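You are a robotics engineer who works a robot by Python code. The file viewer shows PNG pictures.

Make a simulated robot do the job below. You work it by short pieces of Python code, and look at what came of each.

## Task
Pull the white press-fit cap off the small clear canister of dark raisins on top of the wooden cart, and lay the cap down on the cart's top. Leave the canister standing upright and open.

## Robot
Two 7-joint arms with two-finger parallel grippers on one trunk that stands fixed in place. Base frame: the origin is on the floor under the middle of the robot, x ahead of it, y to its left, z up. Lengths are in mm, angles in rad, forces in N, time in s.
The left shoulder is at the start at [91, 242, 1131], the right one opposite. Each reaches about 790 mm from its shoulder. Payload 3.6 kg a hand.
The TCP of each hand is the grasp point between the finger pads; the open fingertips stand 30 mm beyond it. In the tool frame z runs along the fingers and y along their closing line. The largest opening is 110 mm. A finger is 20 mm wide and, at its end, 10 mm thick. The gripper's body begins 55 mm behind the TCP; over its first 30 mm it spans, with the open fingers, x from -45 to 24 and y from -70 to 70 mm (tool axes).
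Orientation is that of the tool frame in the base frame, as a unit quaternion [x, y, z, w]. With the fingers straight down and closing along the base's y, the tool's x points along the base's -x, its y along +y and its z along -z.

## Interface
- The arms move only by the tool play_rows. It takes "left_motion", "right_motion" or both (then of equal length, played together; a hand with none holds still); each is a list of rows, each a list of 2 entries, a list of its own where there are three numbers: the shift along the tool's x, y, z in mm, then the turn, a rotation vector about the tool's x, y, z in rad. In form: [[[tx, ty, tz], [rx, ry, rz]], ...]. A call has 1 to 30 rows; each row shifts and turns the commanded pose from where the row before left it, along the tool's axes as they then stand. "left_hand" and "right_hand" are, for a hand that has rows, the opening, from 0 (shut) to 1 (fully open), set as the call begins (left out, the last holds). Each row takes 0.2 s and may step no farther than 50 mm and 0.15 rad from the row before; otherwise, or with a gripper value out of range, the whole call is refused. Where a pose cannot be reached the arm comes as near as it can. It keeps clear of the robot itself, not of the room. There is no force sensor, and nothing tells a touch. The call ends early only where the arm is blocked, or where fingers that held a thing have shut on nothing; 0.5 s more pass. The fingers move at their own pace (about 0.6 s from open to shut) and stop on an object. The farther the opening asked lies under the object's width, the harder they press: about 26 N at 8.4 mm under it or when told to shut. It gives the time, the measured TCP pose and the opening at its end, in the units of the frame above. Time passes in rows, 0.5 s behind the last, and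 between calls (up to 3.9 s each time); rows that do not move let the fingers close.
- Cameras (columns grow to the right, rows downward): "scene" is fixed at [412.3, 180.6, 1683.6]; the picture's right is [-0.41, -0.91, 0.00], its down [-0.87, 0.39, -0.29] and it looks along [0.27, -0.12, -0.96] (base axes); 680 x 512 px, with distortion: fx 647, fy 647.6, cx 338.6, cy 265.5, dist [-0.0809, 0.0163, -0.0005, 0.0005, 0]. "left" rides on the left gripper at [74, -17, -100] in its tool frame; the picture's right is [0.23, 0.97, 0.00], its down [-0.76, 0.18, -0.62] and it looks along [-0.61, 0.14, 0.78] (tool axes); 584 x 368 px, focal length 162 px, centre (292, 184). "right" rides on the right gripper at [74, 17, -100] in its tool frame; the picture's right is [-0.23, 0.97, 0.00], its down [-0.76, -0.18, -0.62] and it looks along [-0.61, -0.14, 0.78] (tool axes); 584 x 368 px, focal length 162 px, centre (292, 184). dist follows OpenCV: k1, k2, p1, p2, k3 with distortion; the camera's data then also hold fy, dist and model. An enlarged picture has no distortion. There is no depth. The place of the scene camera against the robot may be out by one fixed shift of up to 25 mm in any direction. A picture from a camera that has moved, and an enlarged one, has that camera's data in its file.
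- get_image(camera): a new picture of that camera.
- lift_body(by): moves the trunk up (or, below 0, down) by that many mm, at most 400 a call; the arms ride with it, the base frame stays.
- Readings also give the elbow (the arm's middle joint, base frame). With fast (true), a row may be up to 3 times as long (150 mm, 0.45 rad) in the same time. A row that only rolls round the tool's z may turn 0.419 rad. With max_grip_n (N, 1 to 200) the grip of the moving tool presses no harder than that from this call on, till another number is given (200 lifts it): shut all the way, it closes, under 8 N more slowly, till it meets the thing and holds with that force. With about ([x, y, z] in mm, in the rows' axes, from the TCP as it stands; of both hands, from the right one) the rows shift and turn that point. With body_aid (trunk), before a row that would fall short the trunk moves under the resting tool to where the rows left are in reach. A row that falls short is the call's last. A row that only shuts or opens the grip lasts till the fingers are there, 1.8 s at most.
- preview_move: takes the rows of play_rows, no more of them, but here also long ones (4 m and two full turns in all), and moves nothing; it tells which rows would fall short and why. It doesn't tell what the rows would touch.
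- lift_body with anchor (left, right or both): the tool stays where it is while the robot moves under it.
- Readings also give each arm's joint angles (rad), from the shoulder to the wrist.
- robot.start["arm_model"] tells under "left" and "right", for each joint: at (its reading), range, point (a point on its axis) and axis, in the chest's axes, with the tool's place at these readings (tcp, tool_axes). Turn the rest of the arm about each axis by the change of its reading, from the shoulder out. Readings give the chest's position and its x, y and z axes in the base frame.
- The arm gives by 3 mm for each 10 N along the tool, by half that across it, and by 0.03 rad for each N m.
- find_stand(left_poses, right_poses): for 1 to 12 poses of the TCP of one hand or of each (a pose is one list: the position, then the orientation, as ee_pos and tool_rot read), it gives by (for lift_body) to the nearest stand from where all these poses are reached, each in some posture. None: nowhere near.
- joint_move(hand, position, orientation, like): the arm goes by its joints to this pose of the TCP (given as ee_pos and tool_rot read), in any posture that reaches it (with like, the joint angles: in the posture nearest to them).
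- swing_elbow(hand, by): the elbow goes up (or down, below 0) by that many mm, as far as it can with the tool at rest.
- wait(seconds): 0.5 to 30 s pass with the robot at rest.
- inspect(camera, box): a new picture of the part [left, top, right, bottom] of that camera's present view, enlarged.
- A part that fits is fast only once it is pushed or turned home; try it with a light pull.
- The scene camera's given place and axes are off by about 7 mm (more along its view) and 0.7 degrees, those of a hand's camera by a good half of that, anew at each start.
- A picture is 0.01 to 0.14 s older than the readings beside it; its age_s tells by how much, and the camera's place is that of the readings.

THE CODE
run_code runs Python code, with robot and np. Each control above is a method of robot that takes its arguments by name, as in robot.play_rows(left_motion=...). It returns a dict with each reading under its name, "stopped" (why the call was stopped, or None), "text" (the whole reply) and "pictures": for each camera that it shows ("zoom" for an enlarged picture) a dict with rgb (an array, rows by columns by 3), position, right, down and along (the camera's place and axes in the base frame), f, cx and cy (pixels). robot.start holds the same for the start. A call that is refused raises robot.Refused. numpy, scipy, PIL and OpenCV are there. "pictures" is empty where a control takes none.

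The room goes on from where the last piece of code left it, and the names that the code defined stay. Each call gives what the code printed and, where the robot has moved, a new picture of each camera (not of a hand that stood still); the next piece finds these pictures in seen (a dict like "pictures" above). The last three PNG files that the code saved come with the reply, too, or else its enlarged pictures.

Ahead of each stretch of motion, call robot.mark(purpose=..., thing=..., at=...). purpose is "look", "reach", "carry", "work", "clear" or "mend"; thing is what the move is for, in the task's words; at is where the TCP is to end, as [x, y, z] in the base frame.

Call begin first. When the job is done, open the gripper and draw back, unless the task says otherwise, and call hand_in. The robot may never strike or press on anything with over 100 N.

Request:
begin()

```text
The code runs in /workdir/runs/start0.
t: 0.0
left_ee_pos: [460.2, 287.6, 1145.3]
left_tool_rot: [-0.002, 1.0, 0.0, 0.0]
left_width: 110.1
left_joint angles: [2.416, 0.942, -1.754, 1.775, 2.859, -2.309, 1.702]
left_elbow: [259.8, 478.8, 1252.0]
right_ee_pos: [468.1, -66.1, 1131.6]
right_tool_rot: [-0.001, 1.0, 0.0, -0.001]
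right_width: 109.9
right_joint angles: [2.316, 0.372, -1.677, 1.614, -1.731, 2.019, -2.578]
right_elbow: [351.2, -328.4, 1287.0]
trunk travel left (down, up): [-248.0, 515.0]
chest position: [72.5, 0.5, 1133.1]
chest axes: [[0.9801, 0.0, -0.1985], [0.0, 1.0, -0.0001], [0.1985, 0.0001, 0.9801]]
at 0 s; pictures: scene, right, left
```

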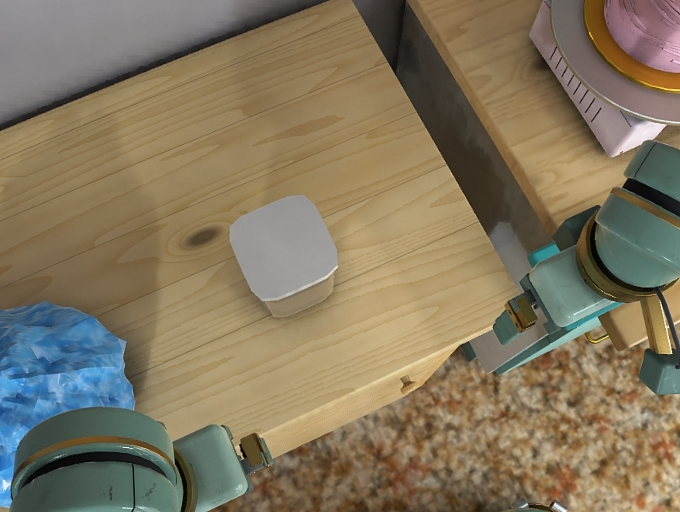

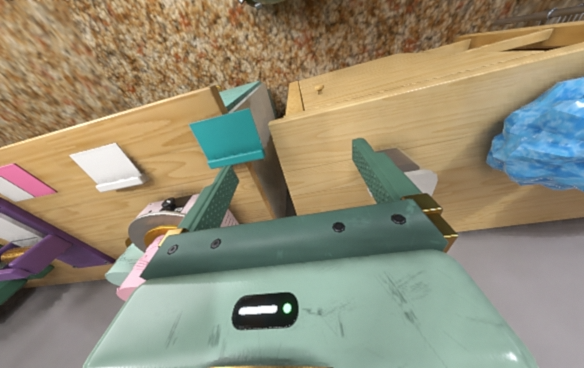

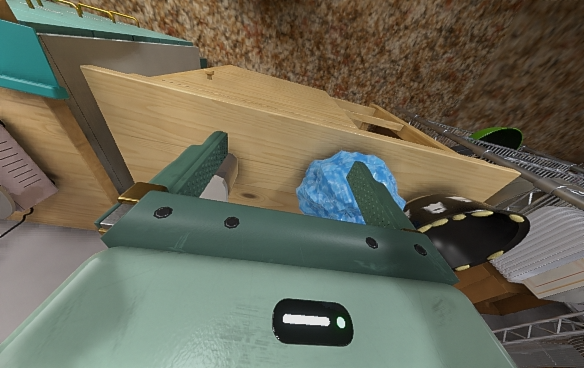

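```python
print(robot.start.keys())
for k,v in robot.start.items():
    if k not in('pictures','text'): print(k,v)
for c,p in robot.start['pictures'].items():
    print(c,{k:v for k,v in p.items() if k!='rgb'})
from PIL import Image
z={}
z['s']=robot.inspect(camera='scene',box=[205,180,365,330])['pictures']['zoom']
z['r']=robot.inspect(camera='right',box=[350,125,460,215])['pictures']['zoom']
z['l']=robot.inspect(camera='left',box=[175,125,275,215])['pictures']['zoom']
for k,p in z.items():
    print(k,p['rgb'].shape,{k:v for k,v in p.items() if k!='rgb'})
    Image.fromarray(p['rgb']).save(f'z0_{k}.png')
```

```text
dict_keys(['stopped', 'text', 't', 'left_ee_pos', 'left_tool_rot', 'left_width', 'left_joint angles', 'left_elbow', 'right_ee_pos', 'right_tool_rot', 'right_width', 'right_joint angles', 'right_elbow', 'trunk travel left (down, up)', 'chest position', 'chest axes', 'pictures', 'arm_model'])
stopped None
t 0.0
left_ee_pos [460.2, 287.6, 1145.3]
left_tool_rot [-0.002, 1.0, 0.0, 0.0]
left_width 110.1
left_joint angles [2.416, 0.942, -1.754, 1.775, 2.859, -2.309, 1.702]
left_elbow [259.8, 478.8, 1252.0]
right_ee_pos [468.1, -66.1, 1131.6]
right_tool_rot [-0.001, 1.0, 0.0, -0.001]
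right_width 109.9
right_joint angles [2.316, 0.372, -1.677, 1.614, -1.731, 2.019, -2.578]
right_elbow [351.2, -328.4, 1287.0]
trunk travel left (down, up) [-248.0, 515.0]
chest position [72.5, 0.5, 1133.1]
chest axes [[0.9801, 0.0, -0.1985], [0.0, 1.0, -0.0001], [0.1985, 0.0001, 0.9801]]
arm_model {'left': {'at': [2.41554, 0.94283, -1.75371, 1.77413, 2.85902, -2.30907, 1.70239], 'range': [[-1.15192, 2.96706], [-0.40143, 2.56563], [-2.56563, 2.56563], [0.03491, 2.51327], [-2.86234, 2.86234], [-2.86234, 2.86234], [-3.00197, 3.00197]], 'point': [[19.3, 173.6, 0.2], [19.3, 241.6, 0.2], [55.8, 317.3, 41.3], [160.3, 477.2, 151.2], [228.0, 429.7, 201.2], [339.9, 286.9, 274.9], [350.9, 286.9, 221.0]], 'axis': [[0.0, -1.0, -0.0001], [-0.7482, -0.0001, 0.6635], [-0.3898, -0.8091, -0.4397], [0.6381, 0.107, -0.7625], [-0.5716, 0.7293, -0.376], [-0.9411, 0.1127, 0.3189], [-0.1994, 0.0, 0.9799]], 'slides': [False, False, False, False, False, False, False], 'tcp': [377.8, 286.9, 88.7], 'tool_axes': [[-0.9799, -0.0011, -0.1994], [-0.0011, 1.0, -0.0002], [0.1994, 0.0, -0.9799]]}, 'right': {'at': [2.31605, 0.37106, -1.67796, 1.6146, -1.73119, 2.01865, -2.57837], 'range': [[-1.15192, 2.96706], [-0.40143, 2.56563], [-2.56563, 2.56563], [0.03491, 2.51327], [-2.86234, 2.86234], [-2.86234, 2.86234], [-3.00197, 3.00197]], 'point': [[19.3, -173.8, 0.1], [19.3, -241.8, 0.1], [83.4, -275.8, 59.3], [242.7, -328.0, 202.3], [291.4, -250.6, 233.6], [351.5, -66.2, 260.7], [362.4, -66.2, 206.8]], 'axis': [[0.0, -1.0, -0.0001], [0.6785, 0.0001, -0.7346], [0.6846, -0.3627, 0.6323], [-0.6461, 0.0996, 0.7567], [0.3072, 0.9415, 0.1383], [-0.3542, 0.7322, -0.5817], [0.1981, 0.0002, -0.9802]], 'slides': [False, False, False, False, False, False, False], 'tcp': [389.2, -66.2, 74.5], 'tool_axes': [[-0.9802, -0.0001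, -0.1981], [-0.0002, 1.0, 0.0002], [0.1981, 0.0002, -0.9802]]}}
scene {'position': array([ 412.3,  180.6, 1683.6]), 'right': array([-0.4089, -0.9126,  0.    ]), 'down': array([-0.8727,  0.391 , -0.2925]), 'along': array([ 0.2669, -0.1196, -0.9563]), 'f': 647.0, 'cx': 338.6, 'cy': 265.5, 'fy': 647.6, 'dist': array([-0.0809,  0.0163, -0.0005,  0.0005,  0.    ]), 'model': 'radial', 'age_s': 0.105}
right {'position': array([ 396.1,  -49.4, 1231. ]), 'right': array([ 2.253e-01,  9.743e-01, -4.000e-04]), 'down': array([ 0.763 , -0.1761,  0.622 ]), 'along': array([ 0.6059, -0.1404, -0.783 ]), 'f': 162.0, 'cx': 292.0, 'cy': 184.0, 'age_s': 0.042}
left {'position': array([ 386.5,  269.1, 1245.4]), 'right': array([-0.2292,  0.9734, -0.002 ]), 'down': array([0.7609, 0.1804, 0.6233]), 'along': array([ 0.6071,  0.1414, -0.782 ]), 'f': 162.0, 'cx': 292.0, 'cy': 184.0, 'age_s': 0.031}
s (513, 680, 3) {'position': array([ 412.3,  180.6, 1683.6]), 'right': array([-0.4089, -0.9126,  0.    ]), 'down': array([-0.8727,  0.391 , -0.2925]), 'along': array([ 0.2669, -0.1196, -0.9563]), 'f': 2204.9, 'cx': 523.6, 'cy': 292.4, 'age_s': 0.105}
r (368, 584, 3) {'position': array([ 396.1,  -49.4, 1231. ]), 'right': array([ 2.253e-01,  9.743e-01, -4.000e-04]), 'down': array([ 0.763 , -0.1761,  0.622 ]), 'along': array([ 0.6059, -0.1404, -0.783 ]), 'f': 662.2, 'cx': -170.0, 'cy': 241.2, 'age_s': 0.042}
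l (368, 584, 3) {'position': array([ 386.5,  269.1, 1245.4]), 'right': array([-0.2292,  0.9734, -0.002 ]), 'down': array([0.7609, 0.1804, 0.6233]), 'along': array([ 0.6071,  0.1414, -0.782 ]), 'f': 662.2, 'cx': 566.0, 'cy': 241.2, 'age_s': 0.031}
at 0 s; pictures: z0_s.png, z0_r.png, z0_l.png
```

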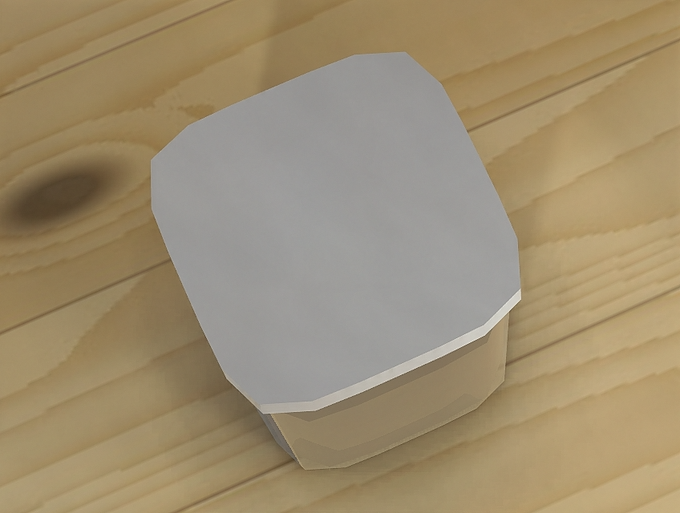

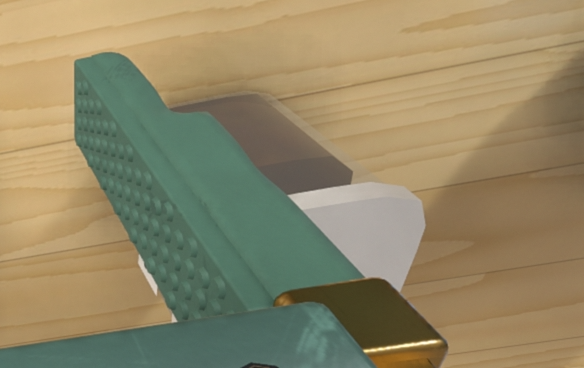

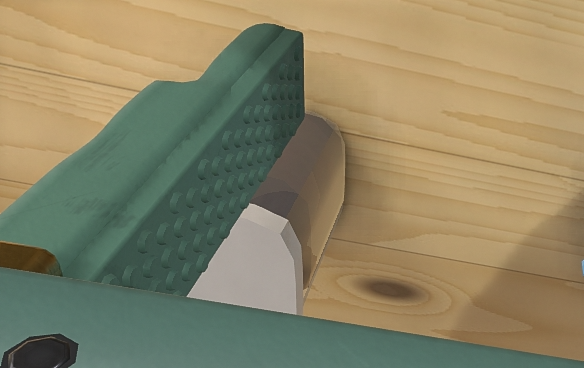

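```python
import cv2
from scipy.spatial.transform import Rotation as R
def ray(p,u,v):
    if 'dist' in p and p['dist'] is not None:
        K=np.array([[p['f'],0,p['cx']],[0,p.get('fy',p['f']),p['cy']],[0,0,1]])
        x,y=cv2.undistortPoints(np.array([[[u,v]]],float),K,np.array(p['dist']))[0,0]
    else:
        x=(u-p['cx'])/p['f'];y=(v-p['cy'])/p['f']
    d=np.array(p['along'])+x*np.array(p['right'])+y*np.array(p['down'])
    return np.array(p['position'],float),d/np.linalg.norm(d)
def proj(p,X):
    X=np.atleast_2d(np.array(X,float))-p['position']
    c=np.stack([X@p['right'],X@p['down'],X@p['along']],1)
    if 'dist' in p and p['dist'] is not None:
        K=np.array([[p['f'],0,p['cx']],[0,p.get('fy',p['f']),p['cy']],[0,0,1]])
        return cv2.projectPoints(c,np.zeros(3),np.zeros(3),K,np.array(p['dist']))[0][:,0]
    return np.stack([p['cx']+p['f']*c[:,0]/c[:,2],p['cy']+p['f']*c[:,1]/c[:,2]],1)
def tri(*rays):
    A=np.zeros((3,3));b=np.zeros(3)
    for o,d in rays:
        M=np.eye(3)-np.outer(d,d);A+=M;b+=M@o
    X=np.linalg.solve(A,b)
    return X,[np.linalg.norm(np.cross(X-o,d)) for o,d in rays]
def onz(p,u,v,zz):
    o,d=ray(p,u,v);return o+d*(zz-o[2])/d[2]
np.set_printoptions(precision=3,suppress=True)
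P=robot.start['pictures']
print('knot',tri(ray(z['s'],62,192),ray(z['l'],385,289)))
print('corner',tri(ray(P['right'],270,122),ray(P['left'],82,66)))
print('cap A',tri(ray(z['s'],259,405),ray(z['l'],281,234),ray(z['r'],421,199)))
print('cap B',tri(ray(z['s'],313,401),ray(z['l'],247,219),ray(z['r'],383,195)))
print('bottom',tri(ray(z['s'],304,470),ray(z['l'],324,118),ray(z['r'],273,95)))
z['s2']=robot.inspect(camera='scene',box=[420,200,680,400])['pictures']['zoom']
z['r2']=robot.inspect(camera='right',box=[240,20,584,240])['pictures']['zoom']
z['l2']=robot.inspect(camera='left',box=[60,40,420,260])['pictures']['zoom']
for k in ['s2','r2','l2']: Image.fromarray(z[k]['rgb']).save(f'z0_{k}.png')
```

```text
knot (array([740.391, 220.319, 888.915]), [np.float64(5.894922230059282), np.float64(5.894922230059306)])
corner (array([ 497.961, -124.302,  858.176]), [np.float64(1.5276498789681212), np.float64(1.5276498789682333)])
cap A (array([616.262, 178.992, 983.67 ]), [np.float64(11.90187829330891), np.float64(2.7273920051597447), np.float64(9.66450022406219)])
cap B (array([610.69 , 162.446, 982.959]), [np.float64(11.949630922889217), np.float64(2.5987832781762), np.float64(9.78518989811101)])
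bottom (array([616.004, 171.089, 872.533]), [np.float64(13.765429094719794), np.float64(5.1282183865600866), np.float64(10.926014809008473)])
at 0 s; pictures: z0_s2.png, z0_r2.png, z0_l2.png
```

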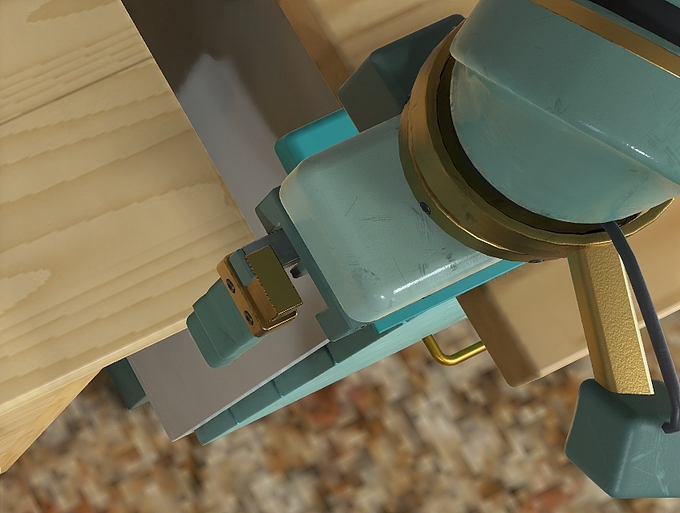

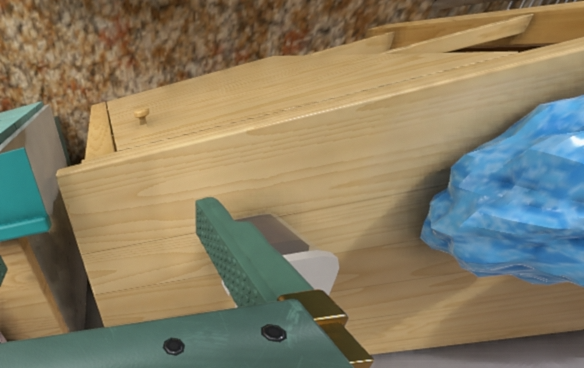

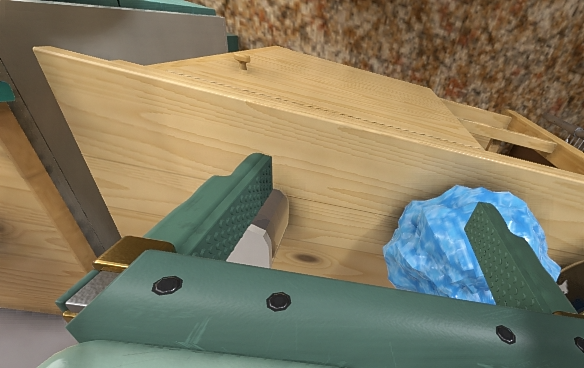

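```python
capv=[(360,54),(405,52),(441,83),(517,238),(521,290),(484,324),(312,400),(258,406),(226,378),(151,207),(151,160),(191,124)]
for u,v in capv: print(onz(z['s'],u,v,975))
print('cap A',tri(ray(z['l'],281,234),ray(z['r'],421,199)))
print('cap B',tri(ray(z['l'],247,219),ray(z['r'],383,195)))
print('knob',tri(ray(z['l2'],242,58),ray(z['r2'],142,112)),tri(ray(z['l2'],242,58),ray(z['r2'],142,112),ray(P['scene'],408,386)))
print('corner',tri(ray(z['l2'],33,48),ray(z['r2'],57,175)))
z['r3']=robot.inspect(camera='right',box=[370,140,450,200])['pictures']['zoom']
z['l3']=robot.inspect(camera='left',box=[190,143,270,203])['pictures']['zoom']
z['s3']=robot.inspect(camera='scene',box=[240,245,353,330])['pictures']['zoom']
for k in ['s3','r3','l3']:
    im=Image.fromarray(z[k]['rgb']); im.resize((im.width*2,im.height*2),Image.LANCZOS).save(f'z0_{k}.png')
```

```text
[712.391 108.441 975.   ]
[706.687  93.871 975.   ]
[690.925  87.079 975.   ]
[628.561  86.142 975.   ]
[611.195  92.431 975.   ]
[605.395 108.591 975.   ]
[604.716 171.154 975.   ]
[610.131 188.242 975.   ]
[623.352 194.334 975.   ]
[689.6   195.203 975.   ]
[705.484 189.008 975.   ]
[712.166 171.647 975.   ]
cap A (array([623.851, 174.596, 980.59 ]), [np.float64(2.2003756468395017), np.float64(2.2003756468393423)])
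cap B (array([618.569, 157.947, 979.631]), [np.float64(2.068820015920308), np.float64(2.0688200159204104)])
knob (array([492.412,  20.353, 619.638]), [np.float64(2.7666249438973307), np.float64(2.7666249438973645)]) (array([485.675,  24.111, 627.284]), [np.float64(2.662079862384354), np.float64(9.438733642727215), np.float64(11.93229510359981)])
corner (array([ 500.946, -128.345,  858.169]), [np.float64(3.4781304321951034), np.float64(3.478130432195121)])
at 0 s; pictures: z0_s3.png, z0_r3.png, z0_l3.png
```

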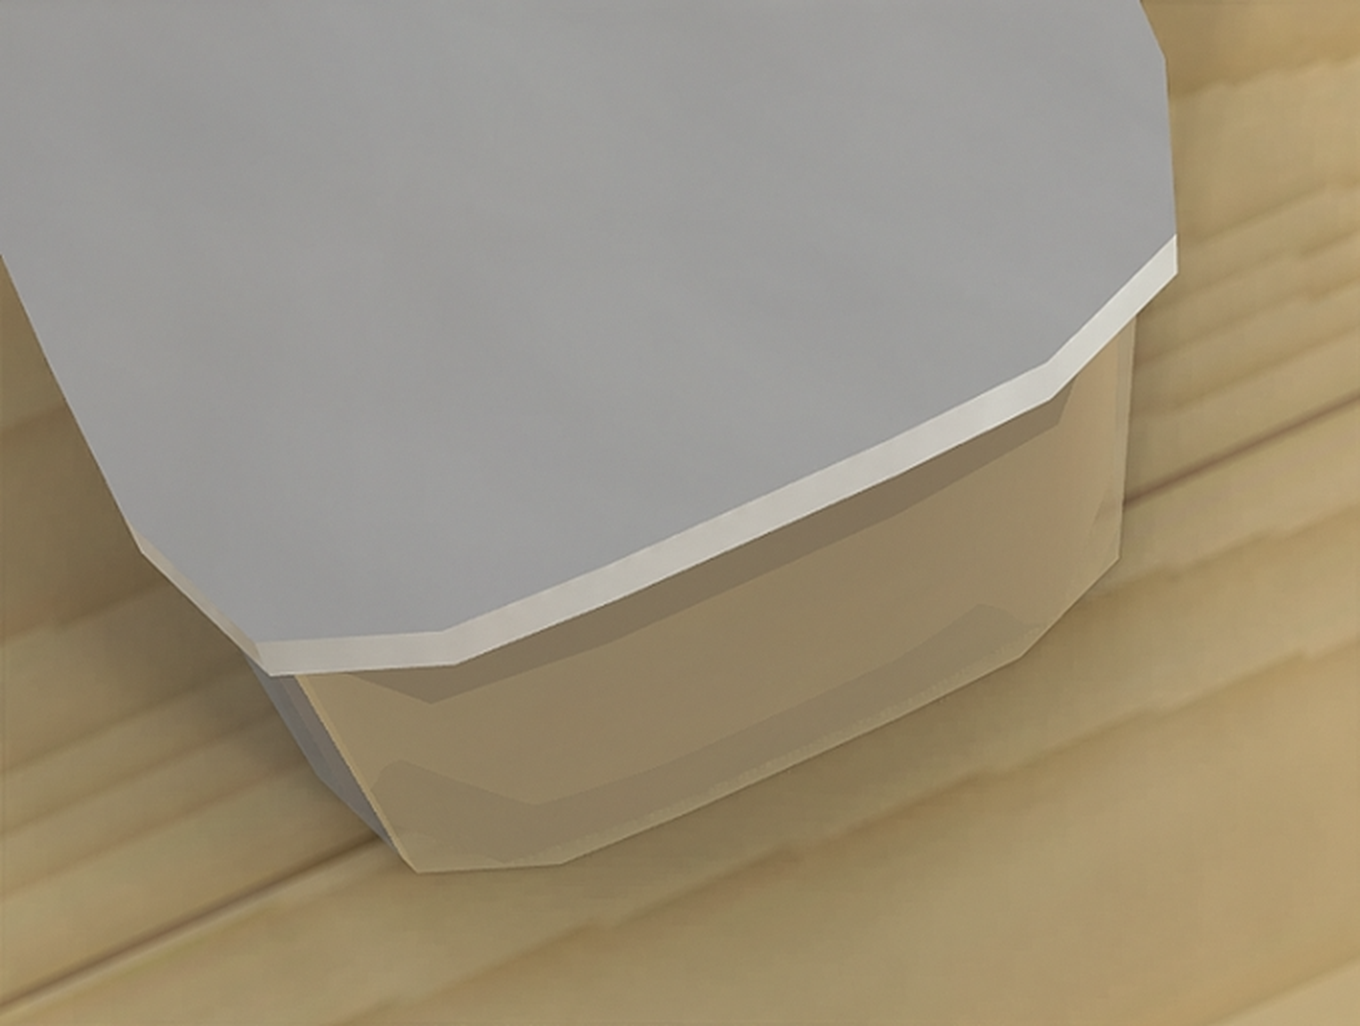

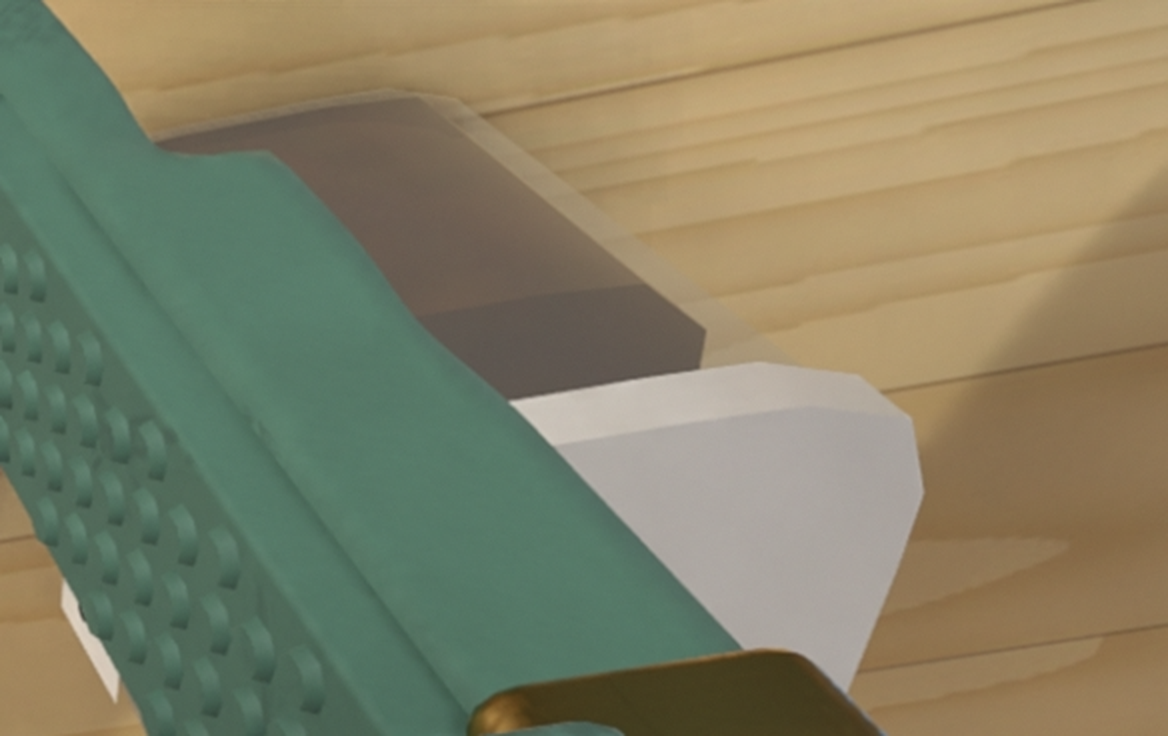

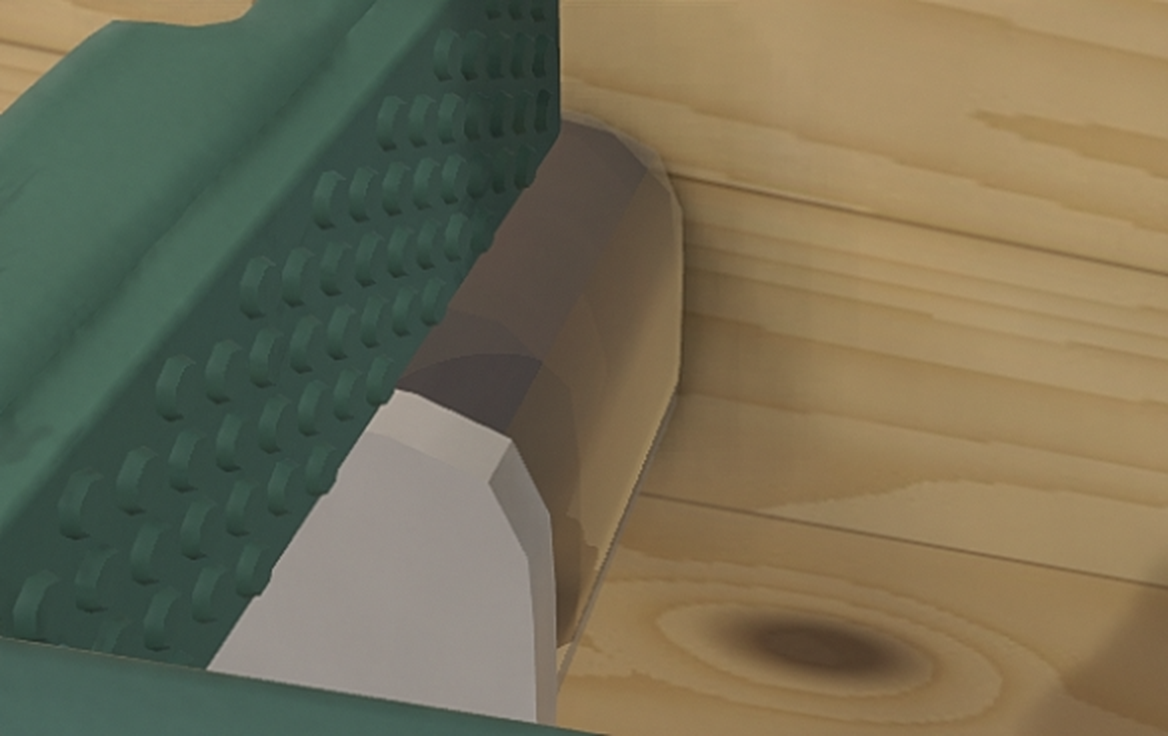

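```python
from scipy.optimize import least_squares
def poly(a,b,r):
    s=r*(1-np.sqrt(.5))
    # order as capv
    return np.array([(a,-b+r),(a-s,-b+s),(a-r,-b),(-a+r,-b),(-a+s,-b+s),(-a,-b+r),(-a,b-r),(-a+s,b-s),(-a+r,b),(a-r,b),(a-s,b-s),(a,b-r)])
obs=[] # (cam,pic,level,idx,u,v)
for i,(u,v) in enumerate(capv): obs.append(('S',z['s'],'top',i,u,v))
def add(cam,p,lev,d,sc=2):
    for i,(u,v) in d.items(): obs.append((cam,p,lev,i,(u+.5)/sc-.5,(v+.5)/sc-.5))
add('S',z['s3'],'top',{8:(142,550),7:(257,642),6:(444,630),5:(1045,362),4:(1175,234),3:(1165,58)})
add('S',z['s3'],'low',{7:(272,676),6:(455,664),5:(1050,400),4:(1178,272)})
add('S',z['s3'],'bot',{8:(320,778),7:(417,871),6:(560,864),5:(1020,657),4:(1120,559)})
add('R',z['r3'],'top',{6:(805,407),7:(911,417),8:(923,491)})
add('R',z['r3'],'low',{6:(759,362),7:(861,375)})
add('R',z['r3'],'bot',{6:(390,89),7:(459,98)})
add('L',z['l3'],'top',{6:(372,431),7:(489,482),8:(527,557)})
add('L',z['l3'],'low',{6:(397,389),7:(511,438),8:(549,514)})
add('L',z['l3'],'bot',{6:(597,119),7:(659,155),8:(682,209),9:(678,388)})
add('S',z['s'],'knot',{0:(62,192)},1);add('L',z['l3'],'knot',{0:(815,648)})
add('L',z['l2'],'corner',{0:(33,48)},1);add('R',z['r2'],'corner',{0:(57,175)},1)
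add('L',z['l2'],'knob',{0:(242,58)},1);add('R',z['r2'],'knob',{0:(142,112)},1);add('S',P['scene'],'knob',{0:(408,386)},1)
names='cx cy yaw a b r zt t a2 b2 r2 z0 kx ky ox oy nx ny nz'.split()
x0=np.array([668,130,0,53,53,22,980,12,50,50,20,860,745,215,500,-125,490,20,620]+[0]*18,float)
def corr(p,cam,x):
    o={'S':19,'L':25,'R':31}[cam]
    M=np.stack([p['right'],p['down'],p['along']],1)
    q=dict(p);q['position']=p['position']+M@x[o:o+3]
    M2=M@R.from_rotvec(x[o+3:o+6]).as_matrix()
    q['right'],q['down'],q['along']=M2.T
    return q
def pts(x,lev):
    m=dict(zip(names,x))
    if lev=='knot': return np.array([[m['kx'],m['ky'],m['z0']]])
    if lev=='corner': return np.array([[m['ox'],m['oy'],m['z0']]])
    if lev=='knob': return np.array([[m['nx'],m['ny'],m['nz']]])
    pp=poly(m['a2'],m['b2'],m['r2']) if lev=='bot' else poly(m['a'],m['b'],m['r'])
    c,s=np.cos(m['yaw']),np.sin(m['yaw'])
    pp=pp@np.array([[c,s],[-s,c]])+[m['cx'],m['cy']]
    zz={'top':m['zt'],'low':m['zt']-m['t'],'bot':m['z0']}[lev]
    return np.c_[pp,np.full(12,zz)]
def res(x):
    r=[]
    for cam,p,lev,i,u,v in obs:
        r+=list((proj(corr(p,cam,x),pts(x,lev)[i])[0]-[u,v])/(1.2 if lev in('top','low','bot') else 2))
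    r+=list(x[19:22]/14)+list(x[22:25]/0.008)
    for o in (25,31): r+=list(x[o:o+3]/2.5)+list(x[o+3:o+6]/0.0045)
    return np.array(r)
def fit(x0):
    s=least_squares(res,x0,x_scale='jac',loss='soft_l1')
    sd=np.sqrt(np.diag(np.linalg.inv(s.jac.T@s.jac)))
    for n,v,e in zip(names,s.x,sd): print(n,round(v,3),'+-',round(e,3))
    print(s.x[19:].reshape(3,6)); print(s.cost, np.abs(s.fun).max())
    return s
s=fit(x0);X=s.x
print(s.fun.round(1))
```

```text
cx 674.592 +- 5.824
cy 127.821 +- 2.978
yaw 0.01 +- 0.007
a 53.408 +- 1.108
b 53.083 +- 1.049
r 22.501 +- 0.453
zt 977.18 +- 5.97
t 11.789 +- 0.386
a2 45.629 +- 0.928
b2 47.27 +- 0.96
r2 19.773 +- 0.458
z0 851.48 +- 8.549
kx 777.958 +- 8.054
ky 213.563 +- 3.063
ox 504.848 +- 3.98
oy -135.797 +- 6.478
nx 498.888 +- 4.957
ny 13.607 +- 5.331
nz 602.944 +- 19.298
[[ 9.763 -5.771 19.478  0.019 -0.008  0.005]
 [ 0.232  1.401  2.085 -0.002 -0.001 -0.006]
 [-0.808 -1.053 -2.523 -0.004 -0.011 -0.008]]
72.54361803123899 13.05149149937203
[ -5.    0.1  -0.4   0.    0.2   0.3   0.5   0.7  -1.   -1.5   0.1   0.9
   0.4   1.1   1.1  -2.   -3.5  -7.4   0.1   0.6   0.6  -0.2  -2.4   0.5
  -7.1 -13.1   0.   -0.8   0.1   0.9   1.5   0.6  -0.3  -0.2   0.7   0.8
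   0.2  -1.1   0.7   0.6   0.8   0.2  -1.    0.2  -0.6   0.2   0.7  -0.1
  -0.4   0.3   1.4  -0.4  -0.8  -0.8   1.2  -1.3  -0.5   0.8   1.1  -0.
   0.4  -0.3  -0.7   0.4  -0.7  -0.4  -0.9   0.4   5.8   0.7  -1.5  -1.
   0.2  -0.6   6.3   1.2  -1.1   0.2  -0.1  -0.2  -1.6  -1.1  -0.5  -1.2
   0.4   0.7   0.3   1.5  -0.    0.   -0.1   0.   -0.1   0.1   0.1  -0.1
   0.3   0.5   0.1   0.8   1.    1.1   0.7  -0.4   1.4   2.4  -1.    0.6
   0.1   0.6   0.8  -0.4  -0.2  -1.3  -0.3  -0.4  -1.   -0.8  -2.4  -1.7]
at 0 s; pictures: none, as the robot has not moved
```

```python
Sc=corr(P['scene'],'S',X)
for n,(u,v,zz) in dict(bag1=(127,342,900),bag2=(135,400,900),bag3=(45,302,900),far=(350,0,855),farl=(0,130,855),front1=(262,432,855),front2=(490,330,855),rt=(515,285,855)).items(): print(n,onz(Sc,u,v,zz))
def rot(zdir,xdir):
    zz=np.array(zdir,float);zz/=np.linalg.norm(zz)
    xx=np.array(xdir,float);xx-=zz*(xx@zz);xx/=np.linalg.norm(xx)
    return R.from_matrix(np.stack([xx,np.cross(zz,xx),zz],1))
def orient(yaw,pitch): # pitch = angle below horizontal, camera above/behind
    y,p=np.radians([yaw,pitch])
    h=np.array([np.cos(y),np.sin(y),0])
    return rot(h*np.cos(p)-np.array([0,0,np.sin(p)]),h*np.sin(p)+np.array([0,0,np.cos(p)]))
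DOWN=R.from_quat([0,1,0,0])
def pose(p,r): return list(map(float,p))+list(map(float,r.as_quat()))
print(robot.find_stand(left_poses=[pose([673,128,997],DOWN),pose([673,128,1050],DOWN),pose([600,250,885],DOWN)])['text'])
for yaw,pit in [(90,10),(90,30),(0,10),(0,30)]:
    print(yaw,pit,robot.find_stand(right_poses=[pose([665,120,915],orient(yaw,pit))])['text'])
    print(yaw,pit,robot.find_stand(left_poses=[pose([673,128,997],DOWN),pose([673,128,1050],DOWN),pose([600,250,885],DOWN)],right_poses=[pose([665,120,915],orient(yaw,pit))])['text'])
```

```text
bag1 [667.006 345.052 900.   ]
bag2 [596.834 358.923 900.   ]
bag3 [757.855 424.682 900.   ]
far [1049.287 -128.482  855.   ]
farl [1058.526  430.822  855.   ]
front1 [506.435 238.734 855.   ]
front2 [503.678 -75.977 855.   ]
rt [ 542.975 -134.529  855.   ]
by: None
90 10 by: -200.0
90 10 by: None
90 30 by: -200.0
90 30 by: None
0 10 by: -200.0
0 10 by: None
0 30 by: -200.0
0 30 by: None
at 0 s; pictures: scene
```

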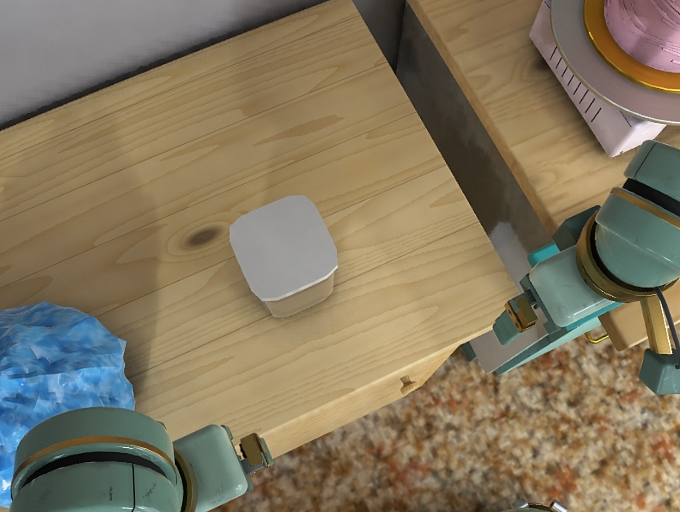

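```python
def fs(l=None,r=None):
    kw={}
    if l: kw['left_poses']=l
    if r: kw['right_poses']=r
    return robot.find_stand(**kw)['by']
print('down',[fs(l=[pose(p,DOWN)]) for p in ([673,128,997],[673,128,1030],[673,128,1050],[600,250,885],[570,260,885])])
for yaw in (0,-90):
  for pit in (90,80,70,60,45,30,10):
    o=orient(yaw,pit);d=o.apply([0,0,1])
    print('L',yaw,pit,[fs(l=[pose(np.array(p)-20*d,o)]) for p in ([673,128,972],[673,128,1030],[590,260,862],[673,128,915])])
for yaw in (0,90):
  for pit in (90,70,60,45,30,10):
    o=orient(yaw,pit);d=o.apply([0,0,1])
    print('R',yaw,pit,[fs(r=[pose(np.array(p)-20*d,o)]) for p in ([673,128,972],[673,128,1030],[620,-20,862],[673,128,915])])
```

```text
down [None, None, None, -100.0, 0.0]
L 0 90 [-200.0, None, -100.0, -200.0]
L 0 80 [-100.0, -100.0, 0.0, -200.0]
L 0 70 [-100.0, -100.0, 0.0, -200.0]
L 0 60 [-100.0, -100.0, 0.0, -100.0]
L 0 45 [0.0, 0.0, 0.0, 0.0]
L 0 30 [0.0, 0.0, 0.0, 0.0]
L 0 10 [0.0, 0.0, 0.0, 0.0]
L -90 90 [-200.0, None, -100.0, -200.0]
L -90 80 [-200.0, None, -100.0, -200.0]
L -90 70 [-200.0, None, -100.0, -200.0]
L -90 60 [-200.0, -100.0, -100.0, -200.0]
L -90 45 [-200.0, -200.0, -200.0, -200.0]
L -90 30 [-200.0, -200.0, -200.0, -200.0]
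L -90 10 [-200.0, -200.0, -200.0, -200.0]
R 0 90 [None, None, -200.0, None]
R 0 70 [None, None, -100.0, None]
R 0 60 [None, None, 0.0, -200.0]
R 0 45 [-100.0, -100.0, 0.0, -200.0]
R 0 30 [-200.0, -100.0, 0.0, -200.0]
R 0 10 [-200.0, -200.0, 0.0, -200.0]
R 90 90 [None, None, -200.0, None]
R 90 70 [None, None, -200.0, None]
R 90 60 [None, None, -200.0, None]
R 90 45 [None, None, -200.0, -200.0]
R 90 30 [-200.0, -200.0, -200.0, -200.0]
R 90 10 [-200.0, -200.0, -200.0, -200.0]
at 0 s; pictures: scene
```

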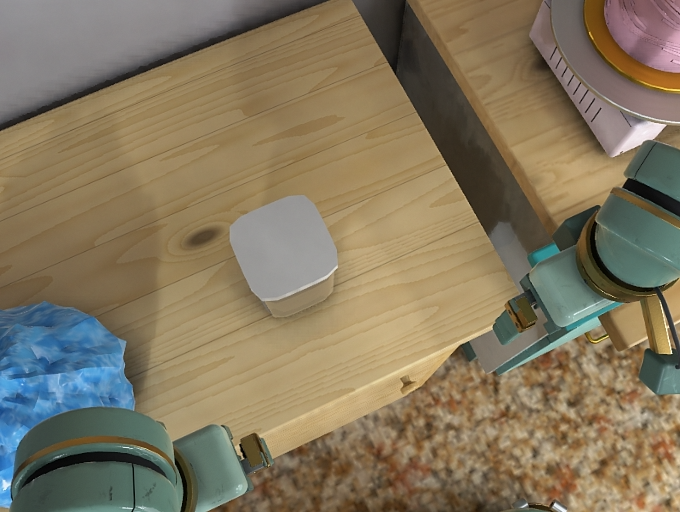

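```python
z['r4']=robot.inspect(camera='right',box=[60,70,320,310])['pictures']['zoom']
z['l4']=robot.inspect(camera='left',box=[0,0,160,250])['pictures']['zoom']
z['s4']=robot.inspect(camera='scene',box=[380,0,680,300])['pictures']['zoom']
for k in ['s4','r4','l4']:
    im=Image.fromarray(z[k]['rgb']); im.resize((im.width*2,im.height*2),Image.LANCZOS).save(f'z0_{k}.png')
print(tri(ray(P['right'],249,108),ray(P['left'],33,25)))
print(tri(ray(P['right'],263,157),ray(P['left'],68,97)))
```

```text
(array([ 452.192, -153.032,  877.727]), [np.float64(5.670062273887048), np.float64(5.670062273887231)])
(array([ 562.515, -161.242,  880.099]), [np.float64(6.3660215250934415), np.float64(6.366021525093599)])
at 0 s; pictures: z0_s4.png, z0_r4.png, z0_l4.png
```

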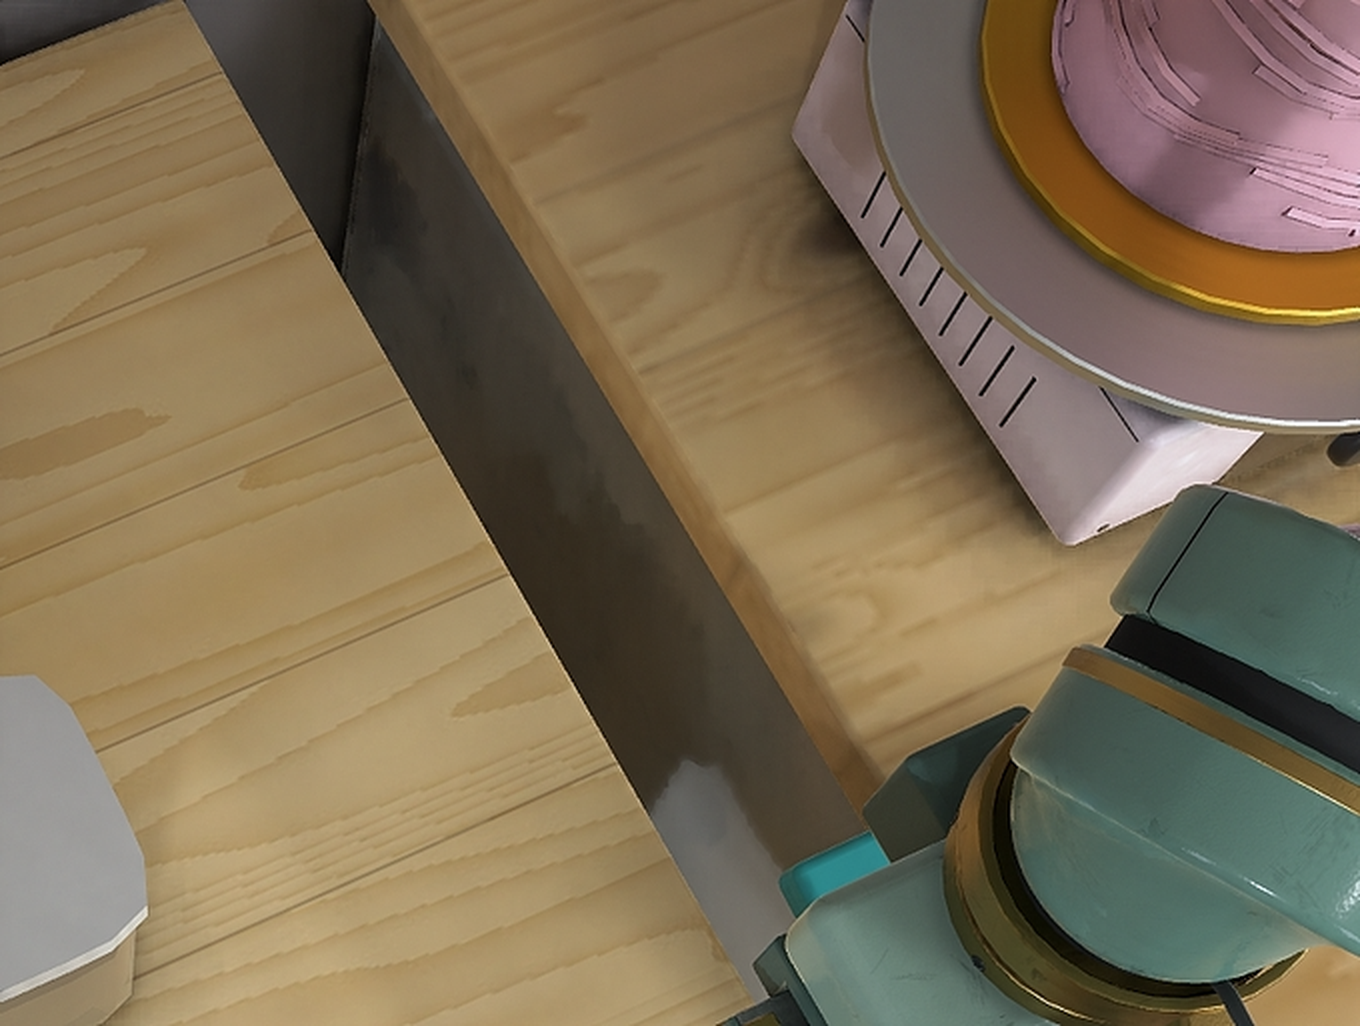

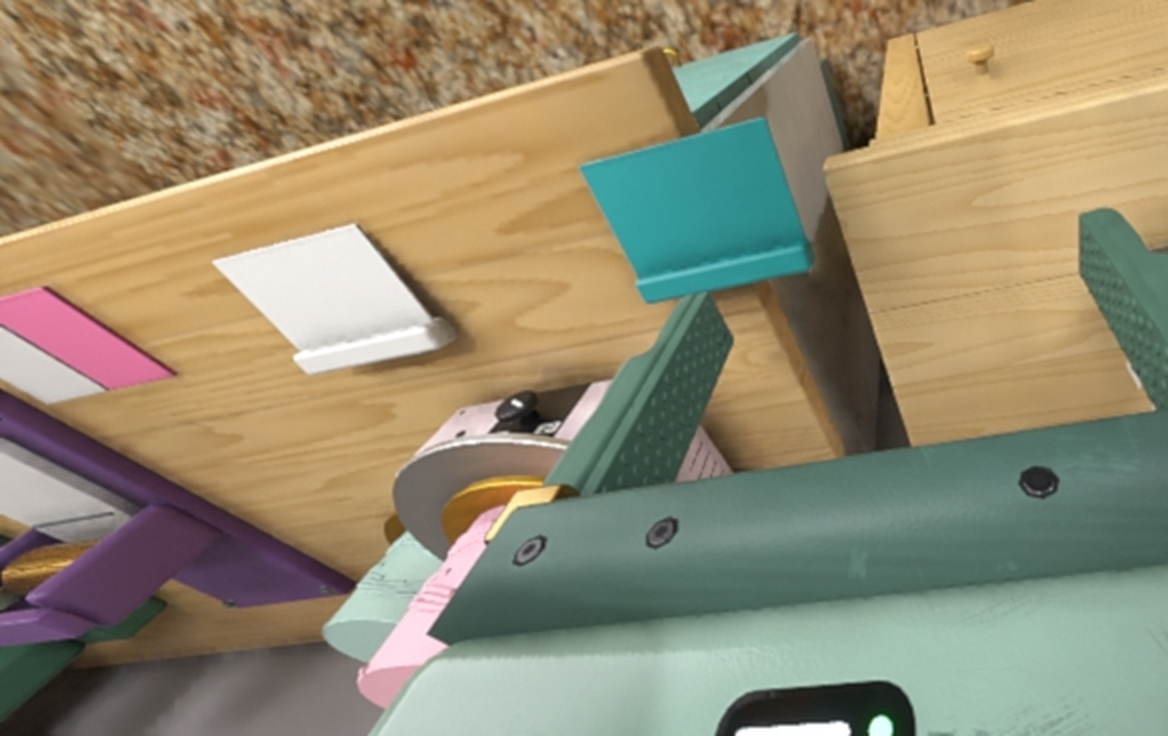

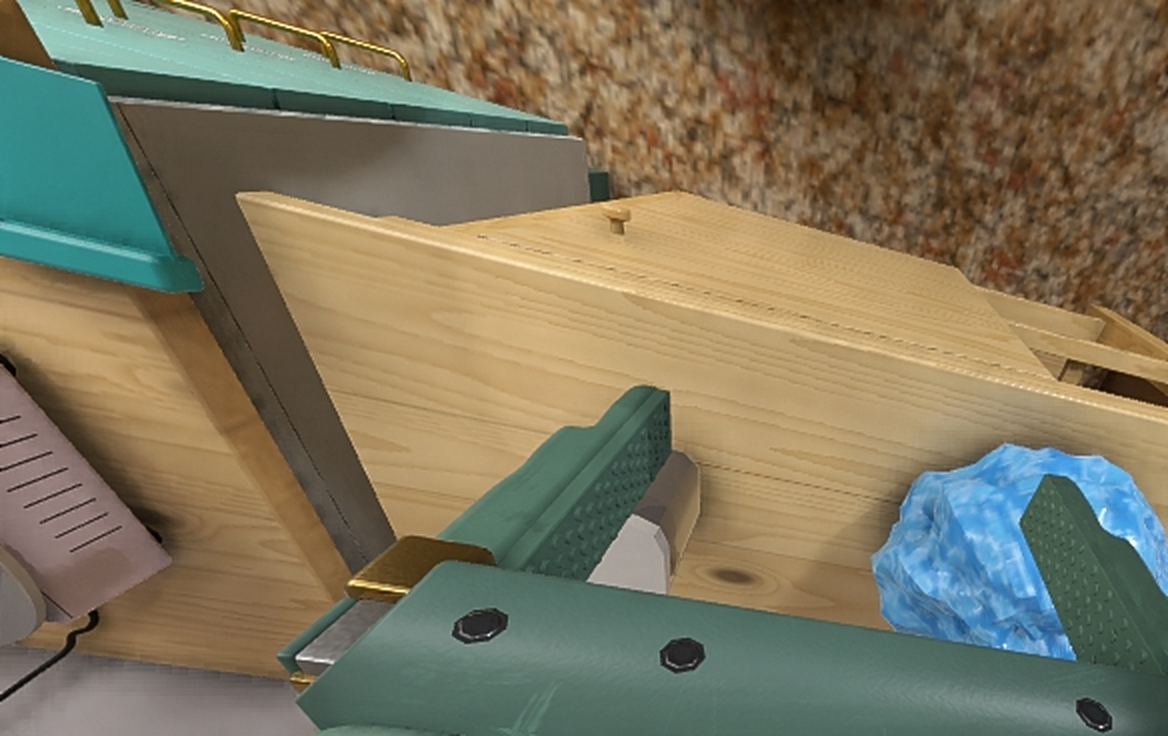

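```python
robot.mark(purpose='reach',thing='canister of raisins and its cap',at=[468,-66,1040])
st=robot.lift_body(by=-90)
print(st['text'])
```

```text
t: 1.6
left_ee_pos: [460.3, 287.1, 1056.7]
left_tool_rot: [0.001, 1.0, -0.002, 0.001]
left_width: 110.1
left_joint angles: [2.906, 0.942, -2.173, 1.915, 2.859, -2.039, 1.504]
left_elbow: [245.8, 479.4, 1206.2]
right_ee_pos: [466.9, -66.3, 1040.6]
right_tool_rot: [0.0, 1.0, 0.001, 0.001]
right_width: 109.9
right_joint angles: [2.456, 0.412, -1.648, 1.758, -1.681, 1.993, -2.457]
right_elbow: [375.9, -338.2, 1201.3]
trunk travel left (down, up): [-158.0, 605.0]
chest position: [108.0, 0.6, 1044.8]
chest axes: [[0.9533, 0.0, -0.3021], [0.0, 1.0, 0.0], [0.3021, 0.0, 0.9533]]
at 2 s; pictures: scene, right, left
```

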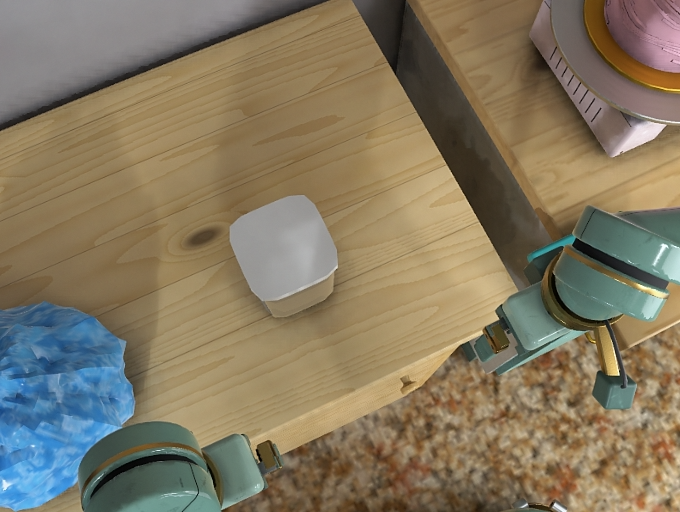

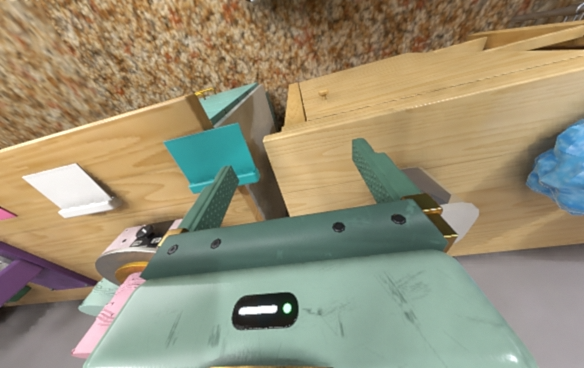

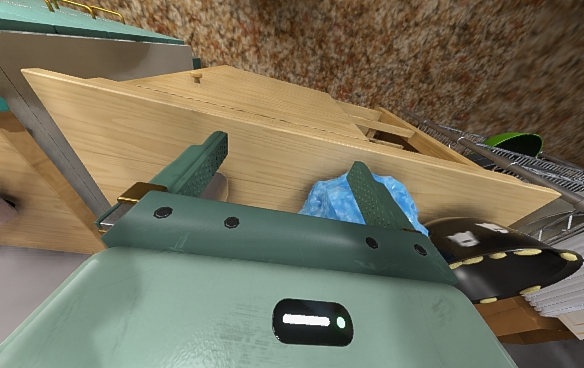

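```python
from scipy.spatial.transform import Slerp
AM=robot.start['arm_model']
def fk(h,q,st):
    m=AM[h];Rm=np.eye(3);t=np.zeros(3);ps=[]
    for i in range(7):
        p=np.array(m['point'][i]);a=np.array(m['axis'][i]);a=a/np.linalg.norm(a)
        ps.append(Rm@p+t)
        Ri=R.from_rotvec(a*(q[i]-m['at'][i])).as_matrix()
        t=Rm@(p-Ri@p)+t;Rm=Rm@Ri
    C=np.array(st['chest axes']).T;c=np.array(st['chest position'])
    return C@(Rm@np.array(m['tcp'])+t)+c, R.from_matrix(C@Rm@np.array(m['tool_axes']).T), np.array([C@p+c for p in ps])
for h in('left','right'):
    p,r,ps=fk(h,st[h+'_joint angles'],st);print(p,r.as_quat(),ps)
def cur(h,st): return np.array(st[h+'_ee_pos'],float),R.from_quat(st[h+'_tool_rot'])
def torows(p0,r0,path):
    rows=[]
    for p,r in path:
        rows.append([list(map(float,r0.inv().apply(p-p0))),list(map(float,(r0.inv()*r).as_rotvec()))]);p0,r0=p,r
    return rows
def line(p0,r0,p1,r1,n,ctrl=None,ease=True):
    sl=Slerp([0,1],R.concatenate([r0,r1]));out=[];p1=np.array(p1,float)
    for i in range(1,n+1):
        t=i/n
        if ease: t=0.5*t+0.5*(3*t*t-2*t**3)
        p=p0+(p1-p0)*t if ctrl is None else (1-t)**2*p0+2*t*(1-t)*np.array(ctrl)+t*t*p1
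        out.append((p,sl(min(t,1))))
    return out
def ik(h,q0,p,r,st):
    rg=np.array(AM[h]['range']);q0=np.clip(q0,rg[:,0]+1e-3,rg[:,1]-1e-3)
    def f(q):
        a,b,_=fk(h,q,st);return np.r_[a-p,200*(b.inv()*r).as_rotvec(),3*(q-q0)]
    s=least_squares(f,q0,bounds=(rg[:,0],rg[:,1]));return s.x,np.linalg.norm(s.fun[:6])
def sim(h,path,st):
    q=np.array(st[h+'_joint angles'])
    for p,r in path:
        q,e=ik(h,q,p,r,st);ps=fk(h,q,st)[2];print(p.round(),round(e,1),q.round(2),'el',ps[3].round(),'wr',ps[5].round())
RL=R.from_rotvec([0,-np.radians(25),0])*DOWN
print(RL.as_matrix())
RR=orient(90,12)
pl,rl=cur('left',st);pr,rr=cur('right',st)
pathR=line(pr,rr,[673,20,935],RR,18)+line(np.array([673,20,935.]),RR,[673,112,912],RR,3)
pathL=line(pl,rl,[645,128,1035],RL,10)+line(np.array([645,128,1035.]),RL,[662,128,997],RL,2)+line(np.array([662,128,997.]),RL,[662,128,1045],RL,2)
sim('right',pathR,st);sim('left',pathL,st)
print(robot.preview_move(right_motion=torows(pr,rr,pathR))['text'])
print(robot.preview_move(left_motion=torows(pl,rl,pathL))['text'])
```

```text
[ 457.887  287.509 1057.757] [ 0.     1.    -0.001  0.002] [[ 126.459  174.2   1039.16 ]
 [ 126.462  242.2   1039.16 ]
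 [ 154.883  317.853 1086.287]
 [ 245.318  480.352 1204.537]
 [ 324.267  430.577 1229.624]
 [ 457.019  287.771 1247.777]
 [ 457.298  287.7   1192.766]]
[ 466.472  -66.063 1041.863] [0.001 1.    0.    0.001] [[ 126.429 -173.2   1039.065]
 [ 126.428 -241.2   1039.065]
 [ 198.249 -278.744 1085.991]
 [ 376.711 -339.591 1200.013]
 [ 421.67  -256.51  1220.469]
 [ 466.107  -66.127 1231.845]
 [ 466.201  -66.108 1176.853]]
[[-0.906  0.     0.423]
 [ 0.     1.     0.   ]
 [-0.423  0.    -0.906]]
[ 474.  -64. 1037.] 0.0 [ 2.42  0.42 -1.64  1.73 -1.67  1.98 -2.44] el [ 382. -341. 1191.] wr [ 479.  -70. 1227.]
[ 482.  -60. 1033.] 0.0 [ 2.38  0.42 -1.63  1.68 -1.64  1.96 -2.41] el [ 387. -341. 1182.] wr [ 495.  -76. 1222.]
[ 492.  -56. 1028.] 0.0 [ 2.34  0.42 -1.62  1.63 -1.62  1.94 -2.38] el [ 393. -341. 1170.] wr [ 513.  -82. 1215.]
[ 503.  -51. 1022.] 0.0 [ 2.29  0.42 -1.6   1.58 -1.59  1.92 -2.34] el [ 399. -342. 1157.] wr [ 533.  -90. 1206.]
[ 515.  -46. 1016.] 0.0 [ 2.23  0.42 -1.58  1.52 -1.55  1.89 -2.3 ] el [ 405. -342. 1142.] wr [ 553.  -98. 1195.]
[ 528.  -41. 1009.] 0.0 [ 2.17  0.42 -1.55  1.46 -1.51  1.85 -2.25] el [ 410. -341. 1126.] wr [ 572. -108. 1181.]
[ 542.  -35. 1002.] 0.0 [ 2.11  0.42 -1.52  1.4  -1.47  1.81 -2.2 ] el [ 415. -341. 1110.] wr [ 591. -118. 1166.]
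[556. -29. 995.] 0.0 [ 2.05  0.41 -1.49  1.34 -1.43  1.76 -2.14] el [ 419. -340. 1093.] wr [ 609. -128. 1148.]
[570. -23. 988.] 0.0 [ 1.99  0.41 -1.46  1.28 -1.38  1.71 -2.09] el [ 422. -338. 1076.] wr [ 624. -138. 1129.]
[584. -17. 980.] 0.0 [ 1.93  0.4  -1.42  1.23 -1.34  1.65 -2.03] el [ 425. -336. 1059.] wr [ 637. -146. 1109.]
[598. -11. 973.] 0.0 [ 1.87  0.39 -1.38  1.18 -1.29  1.59 -1.97] el [ 426. -334. 1042.] wr [ 648. -154. 1088.]
[612.  -6. 966.] 0.0 [ 1.81  0.38 -1.34  1.14 -1.24  1.53 -1.91] el [ 427. -331. 1026.] wr [ 657. -160. 1068.]
[625.  -0. 960.] 0.0 [ 1.76  0.37 -1.31  1.1  -1.2   1.46 -1.85] el [ 427. -327. 1011.] wr [ 663. -164. 1048.]
[637.   5. 953.] 0.0 [ 1.71  0.35 -1.27  1.07 -1.16  1.39 -1.8 ] el [ 426. -324.  998.] wr [ 667. -167. 1029.]
[648.  10. 948.] 0.0 [ 1.67  0.34 -1.24  1.04 -1.13  1.33 -1.75] el [ 425. -320.  985.] wr [ 670. -168. 1012.]
[658.  14. 943.] 0.0 [ 1.63  0.33 -1.21  1.02 -1.1   1.27 -1.71] el [ 424. -316.  975.] wr [ 672. -168.  997.]
[666.  17. 938.] 0.0 [ 1.6   0.31 -1.18  1.01 -1.07  1.22 -1.67] el [ 423. -312.  966.] wr [ 673. -167.  984.]
[673.  20. 935.] 0.0 [ 1.57  0.3  -1.16  0.99 -1.05  1.18 -1.64] el [ 422. -309.  959.] wr [ 673. -166.  975.]
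[673.  47. 928.] 0.0 [ 1.57  0.24 -1.17  0.95 -1.05  1.14 -1.64] el [ 425. -288.  957.] wr [ 673. -139.  968.]
[673.  85. 919.] 0.0 [ 1.57  0.13 -1.18  0.86 -1.06  1.11 -1.65] el [ 428. -255.  956.] wr [ 673. -101.  958.]
[673. 112. 912.] 0.0 [ 1.57  0.05 -1.18  0.77 -1.06  1.1  -1.68] el [ 428. -229.  956.] wr [673. -74. 952.]
[ 472.  277. 1055.] 0.0 [ 2.86  0.91 -2.15  1.89  2.81 -1.99  1.49] el [ 256.  473. 1207.] wr [ 466.  278. 1245.]
[ 488.  263. 1053.] 0.0 [ 2.82  0.87 -2.12  1.87  2.75 -1.93  1.47] el [ 269.  463. 1209.] wr [ 475.  264. 1243.]
[ 508.  246. 1051.] 0.0 [ 2.77  0.81 -2.09  1.83  2.68 -1.86  1.46] el [ 284.  451. 1212.] wr [ 486.  247. 1240.]
[ 530.  227. 1049.] 0.0 [ 2.72  0.75 -2.06  1.79  2.6  -1.79  1.45] el [ 299.  437. 1214.] wr [ 498.  228. 1236.]
[ 553.  208. 1046.] 0.0 [ 2.68  0.69 -2.03  1.74  2.52 -1.73  1.45] el [ 315.  420. 1214.] wr [ 511.  208. 1231.]
[ 576.  188. 1043.] 0.0 [ 2.63  0.62 -2.01  1.69  2.45 -1.67  1.45] el [ 331.  403. 1214.] wr [ 524.  188. 1226.]
[ 597.  169. 1041.] 0.0 [ 2.59  0.56 -2.    1.63  2.38 -1.61  1.44] el [ 345.  386. 1212.] wr [ 537.  169. 1221.]
[ 617.  152. 1038.] 0.0 [ 2.56  0.5  -1.99  1.57  2.31 -1.57  1.44] el [ 356.  369. 1210.] wr [ 548.  152. 1215.]
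[ 633.  138. 1036.] 0.0 [ 2.53  0.45 -1.98  1.52  2.26 -1.53  1.43] el [ 366.  355. 1207.] wr [ 558.  138. 1211.]
[ 645.  128. 1035.] 0.0 [ 2.51  0.42 -1.98  1.48  2.23 -1.51  1.43] el [ 372.  344. 1205.] wr [ 565.  128. 1207.]
[ 654.  128. 1016.] 0.0 [ 2.47  0.41 -1.98  1.47  2.18 -1.47  1.42] el [ 379.  343. 1195.] wr [ 573.  128. 1188.]
[662. 128. 997.] 0.0 [ 2.43  0.41 -1.99  1.46  2.14 -1.44  1.41] el [ 386.  341. 1185.] wr [ 582.  128. 1169.]
[ 662.  128. 1021.] 0.0 [ 2.46  0.39 -1.98  1.42  2.2  -1.49  1.39] el [ 382.  337. 1194.] wr [ 582.  128. 1193.]
[ 662.  128. 1045.] 0.0 [ 2.49  0.38 -1.96  1.37  2.25 -1.54  1.37] el [ 378.  333. 1202.] wr [ 582.  128. 1217.]
every row is in reach
every row is in reach
at 2 s; pictures: scene
```

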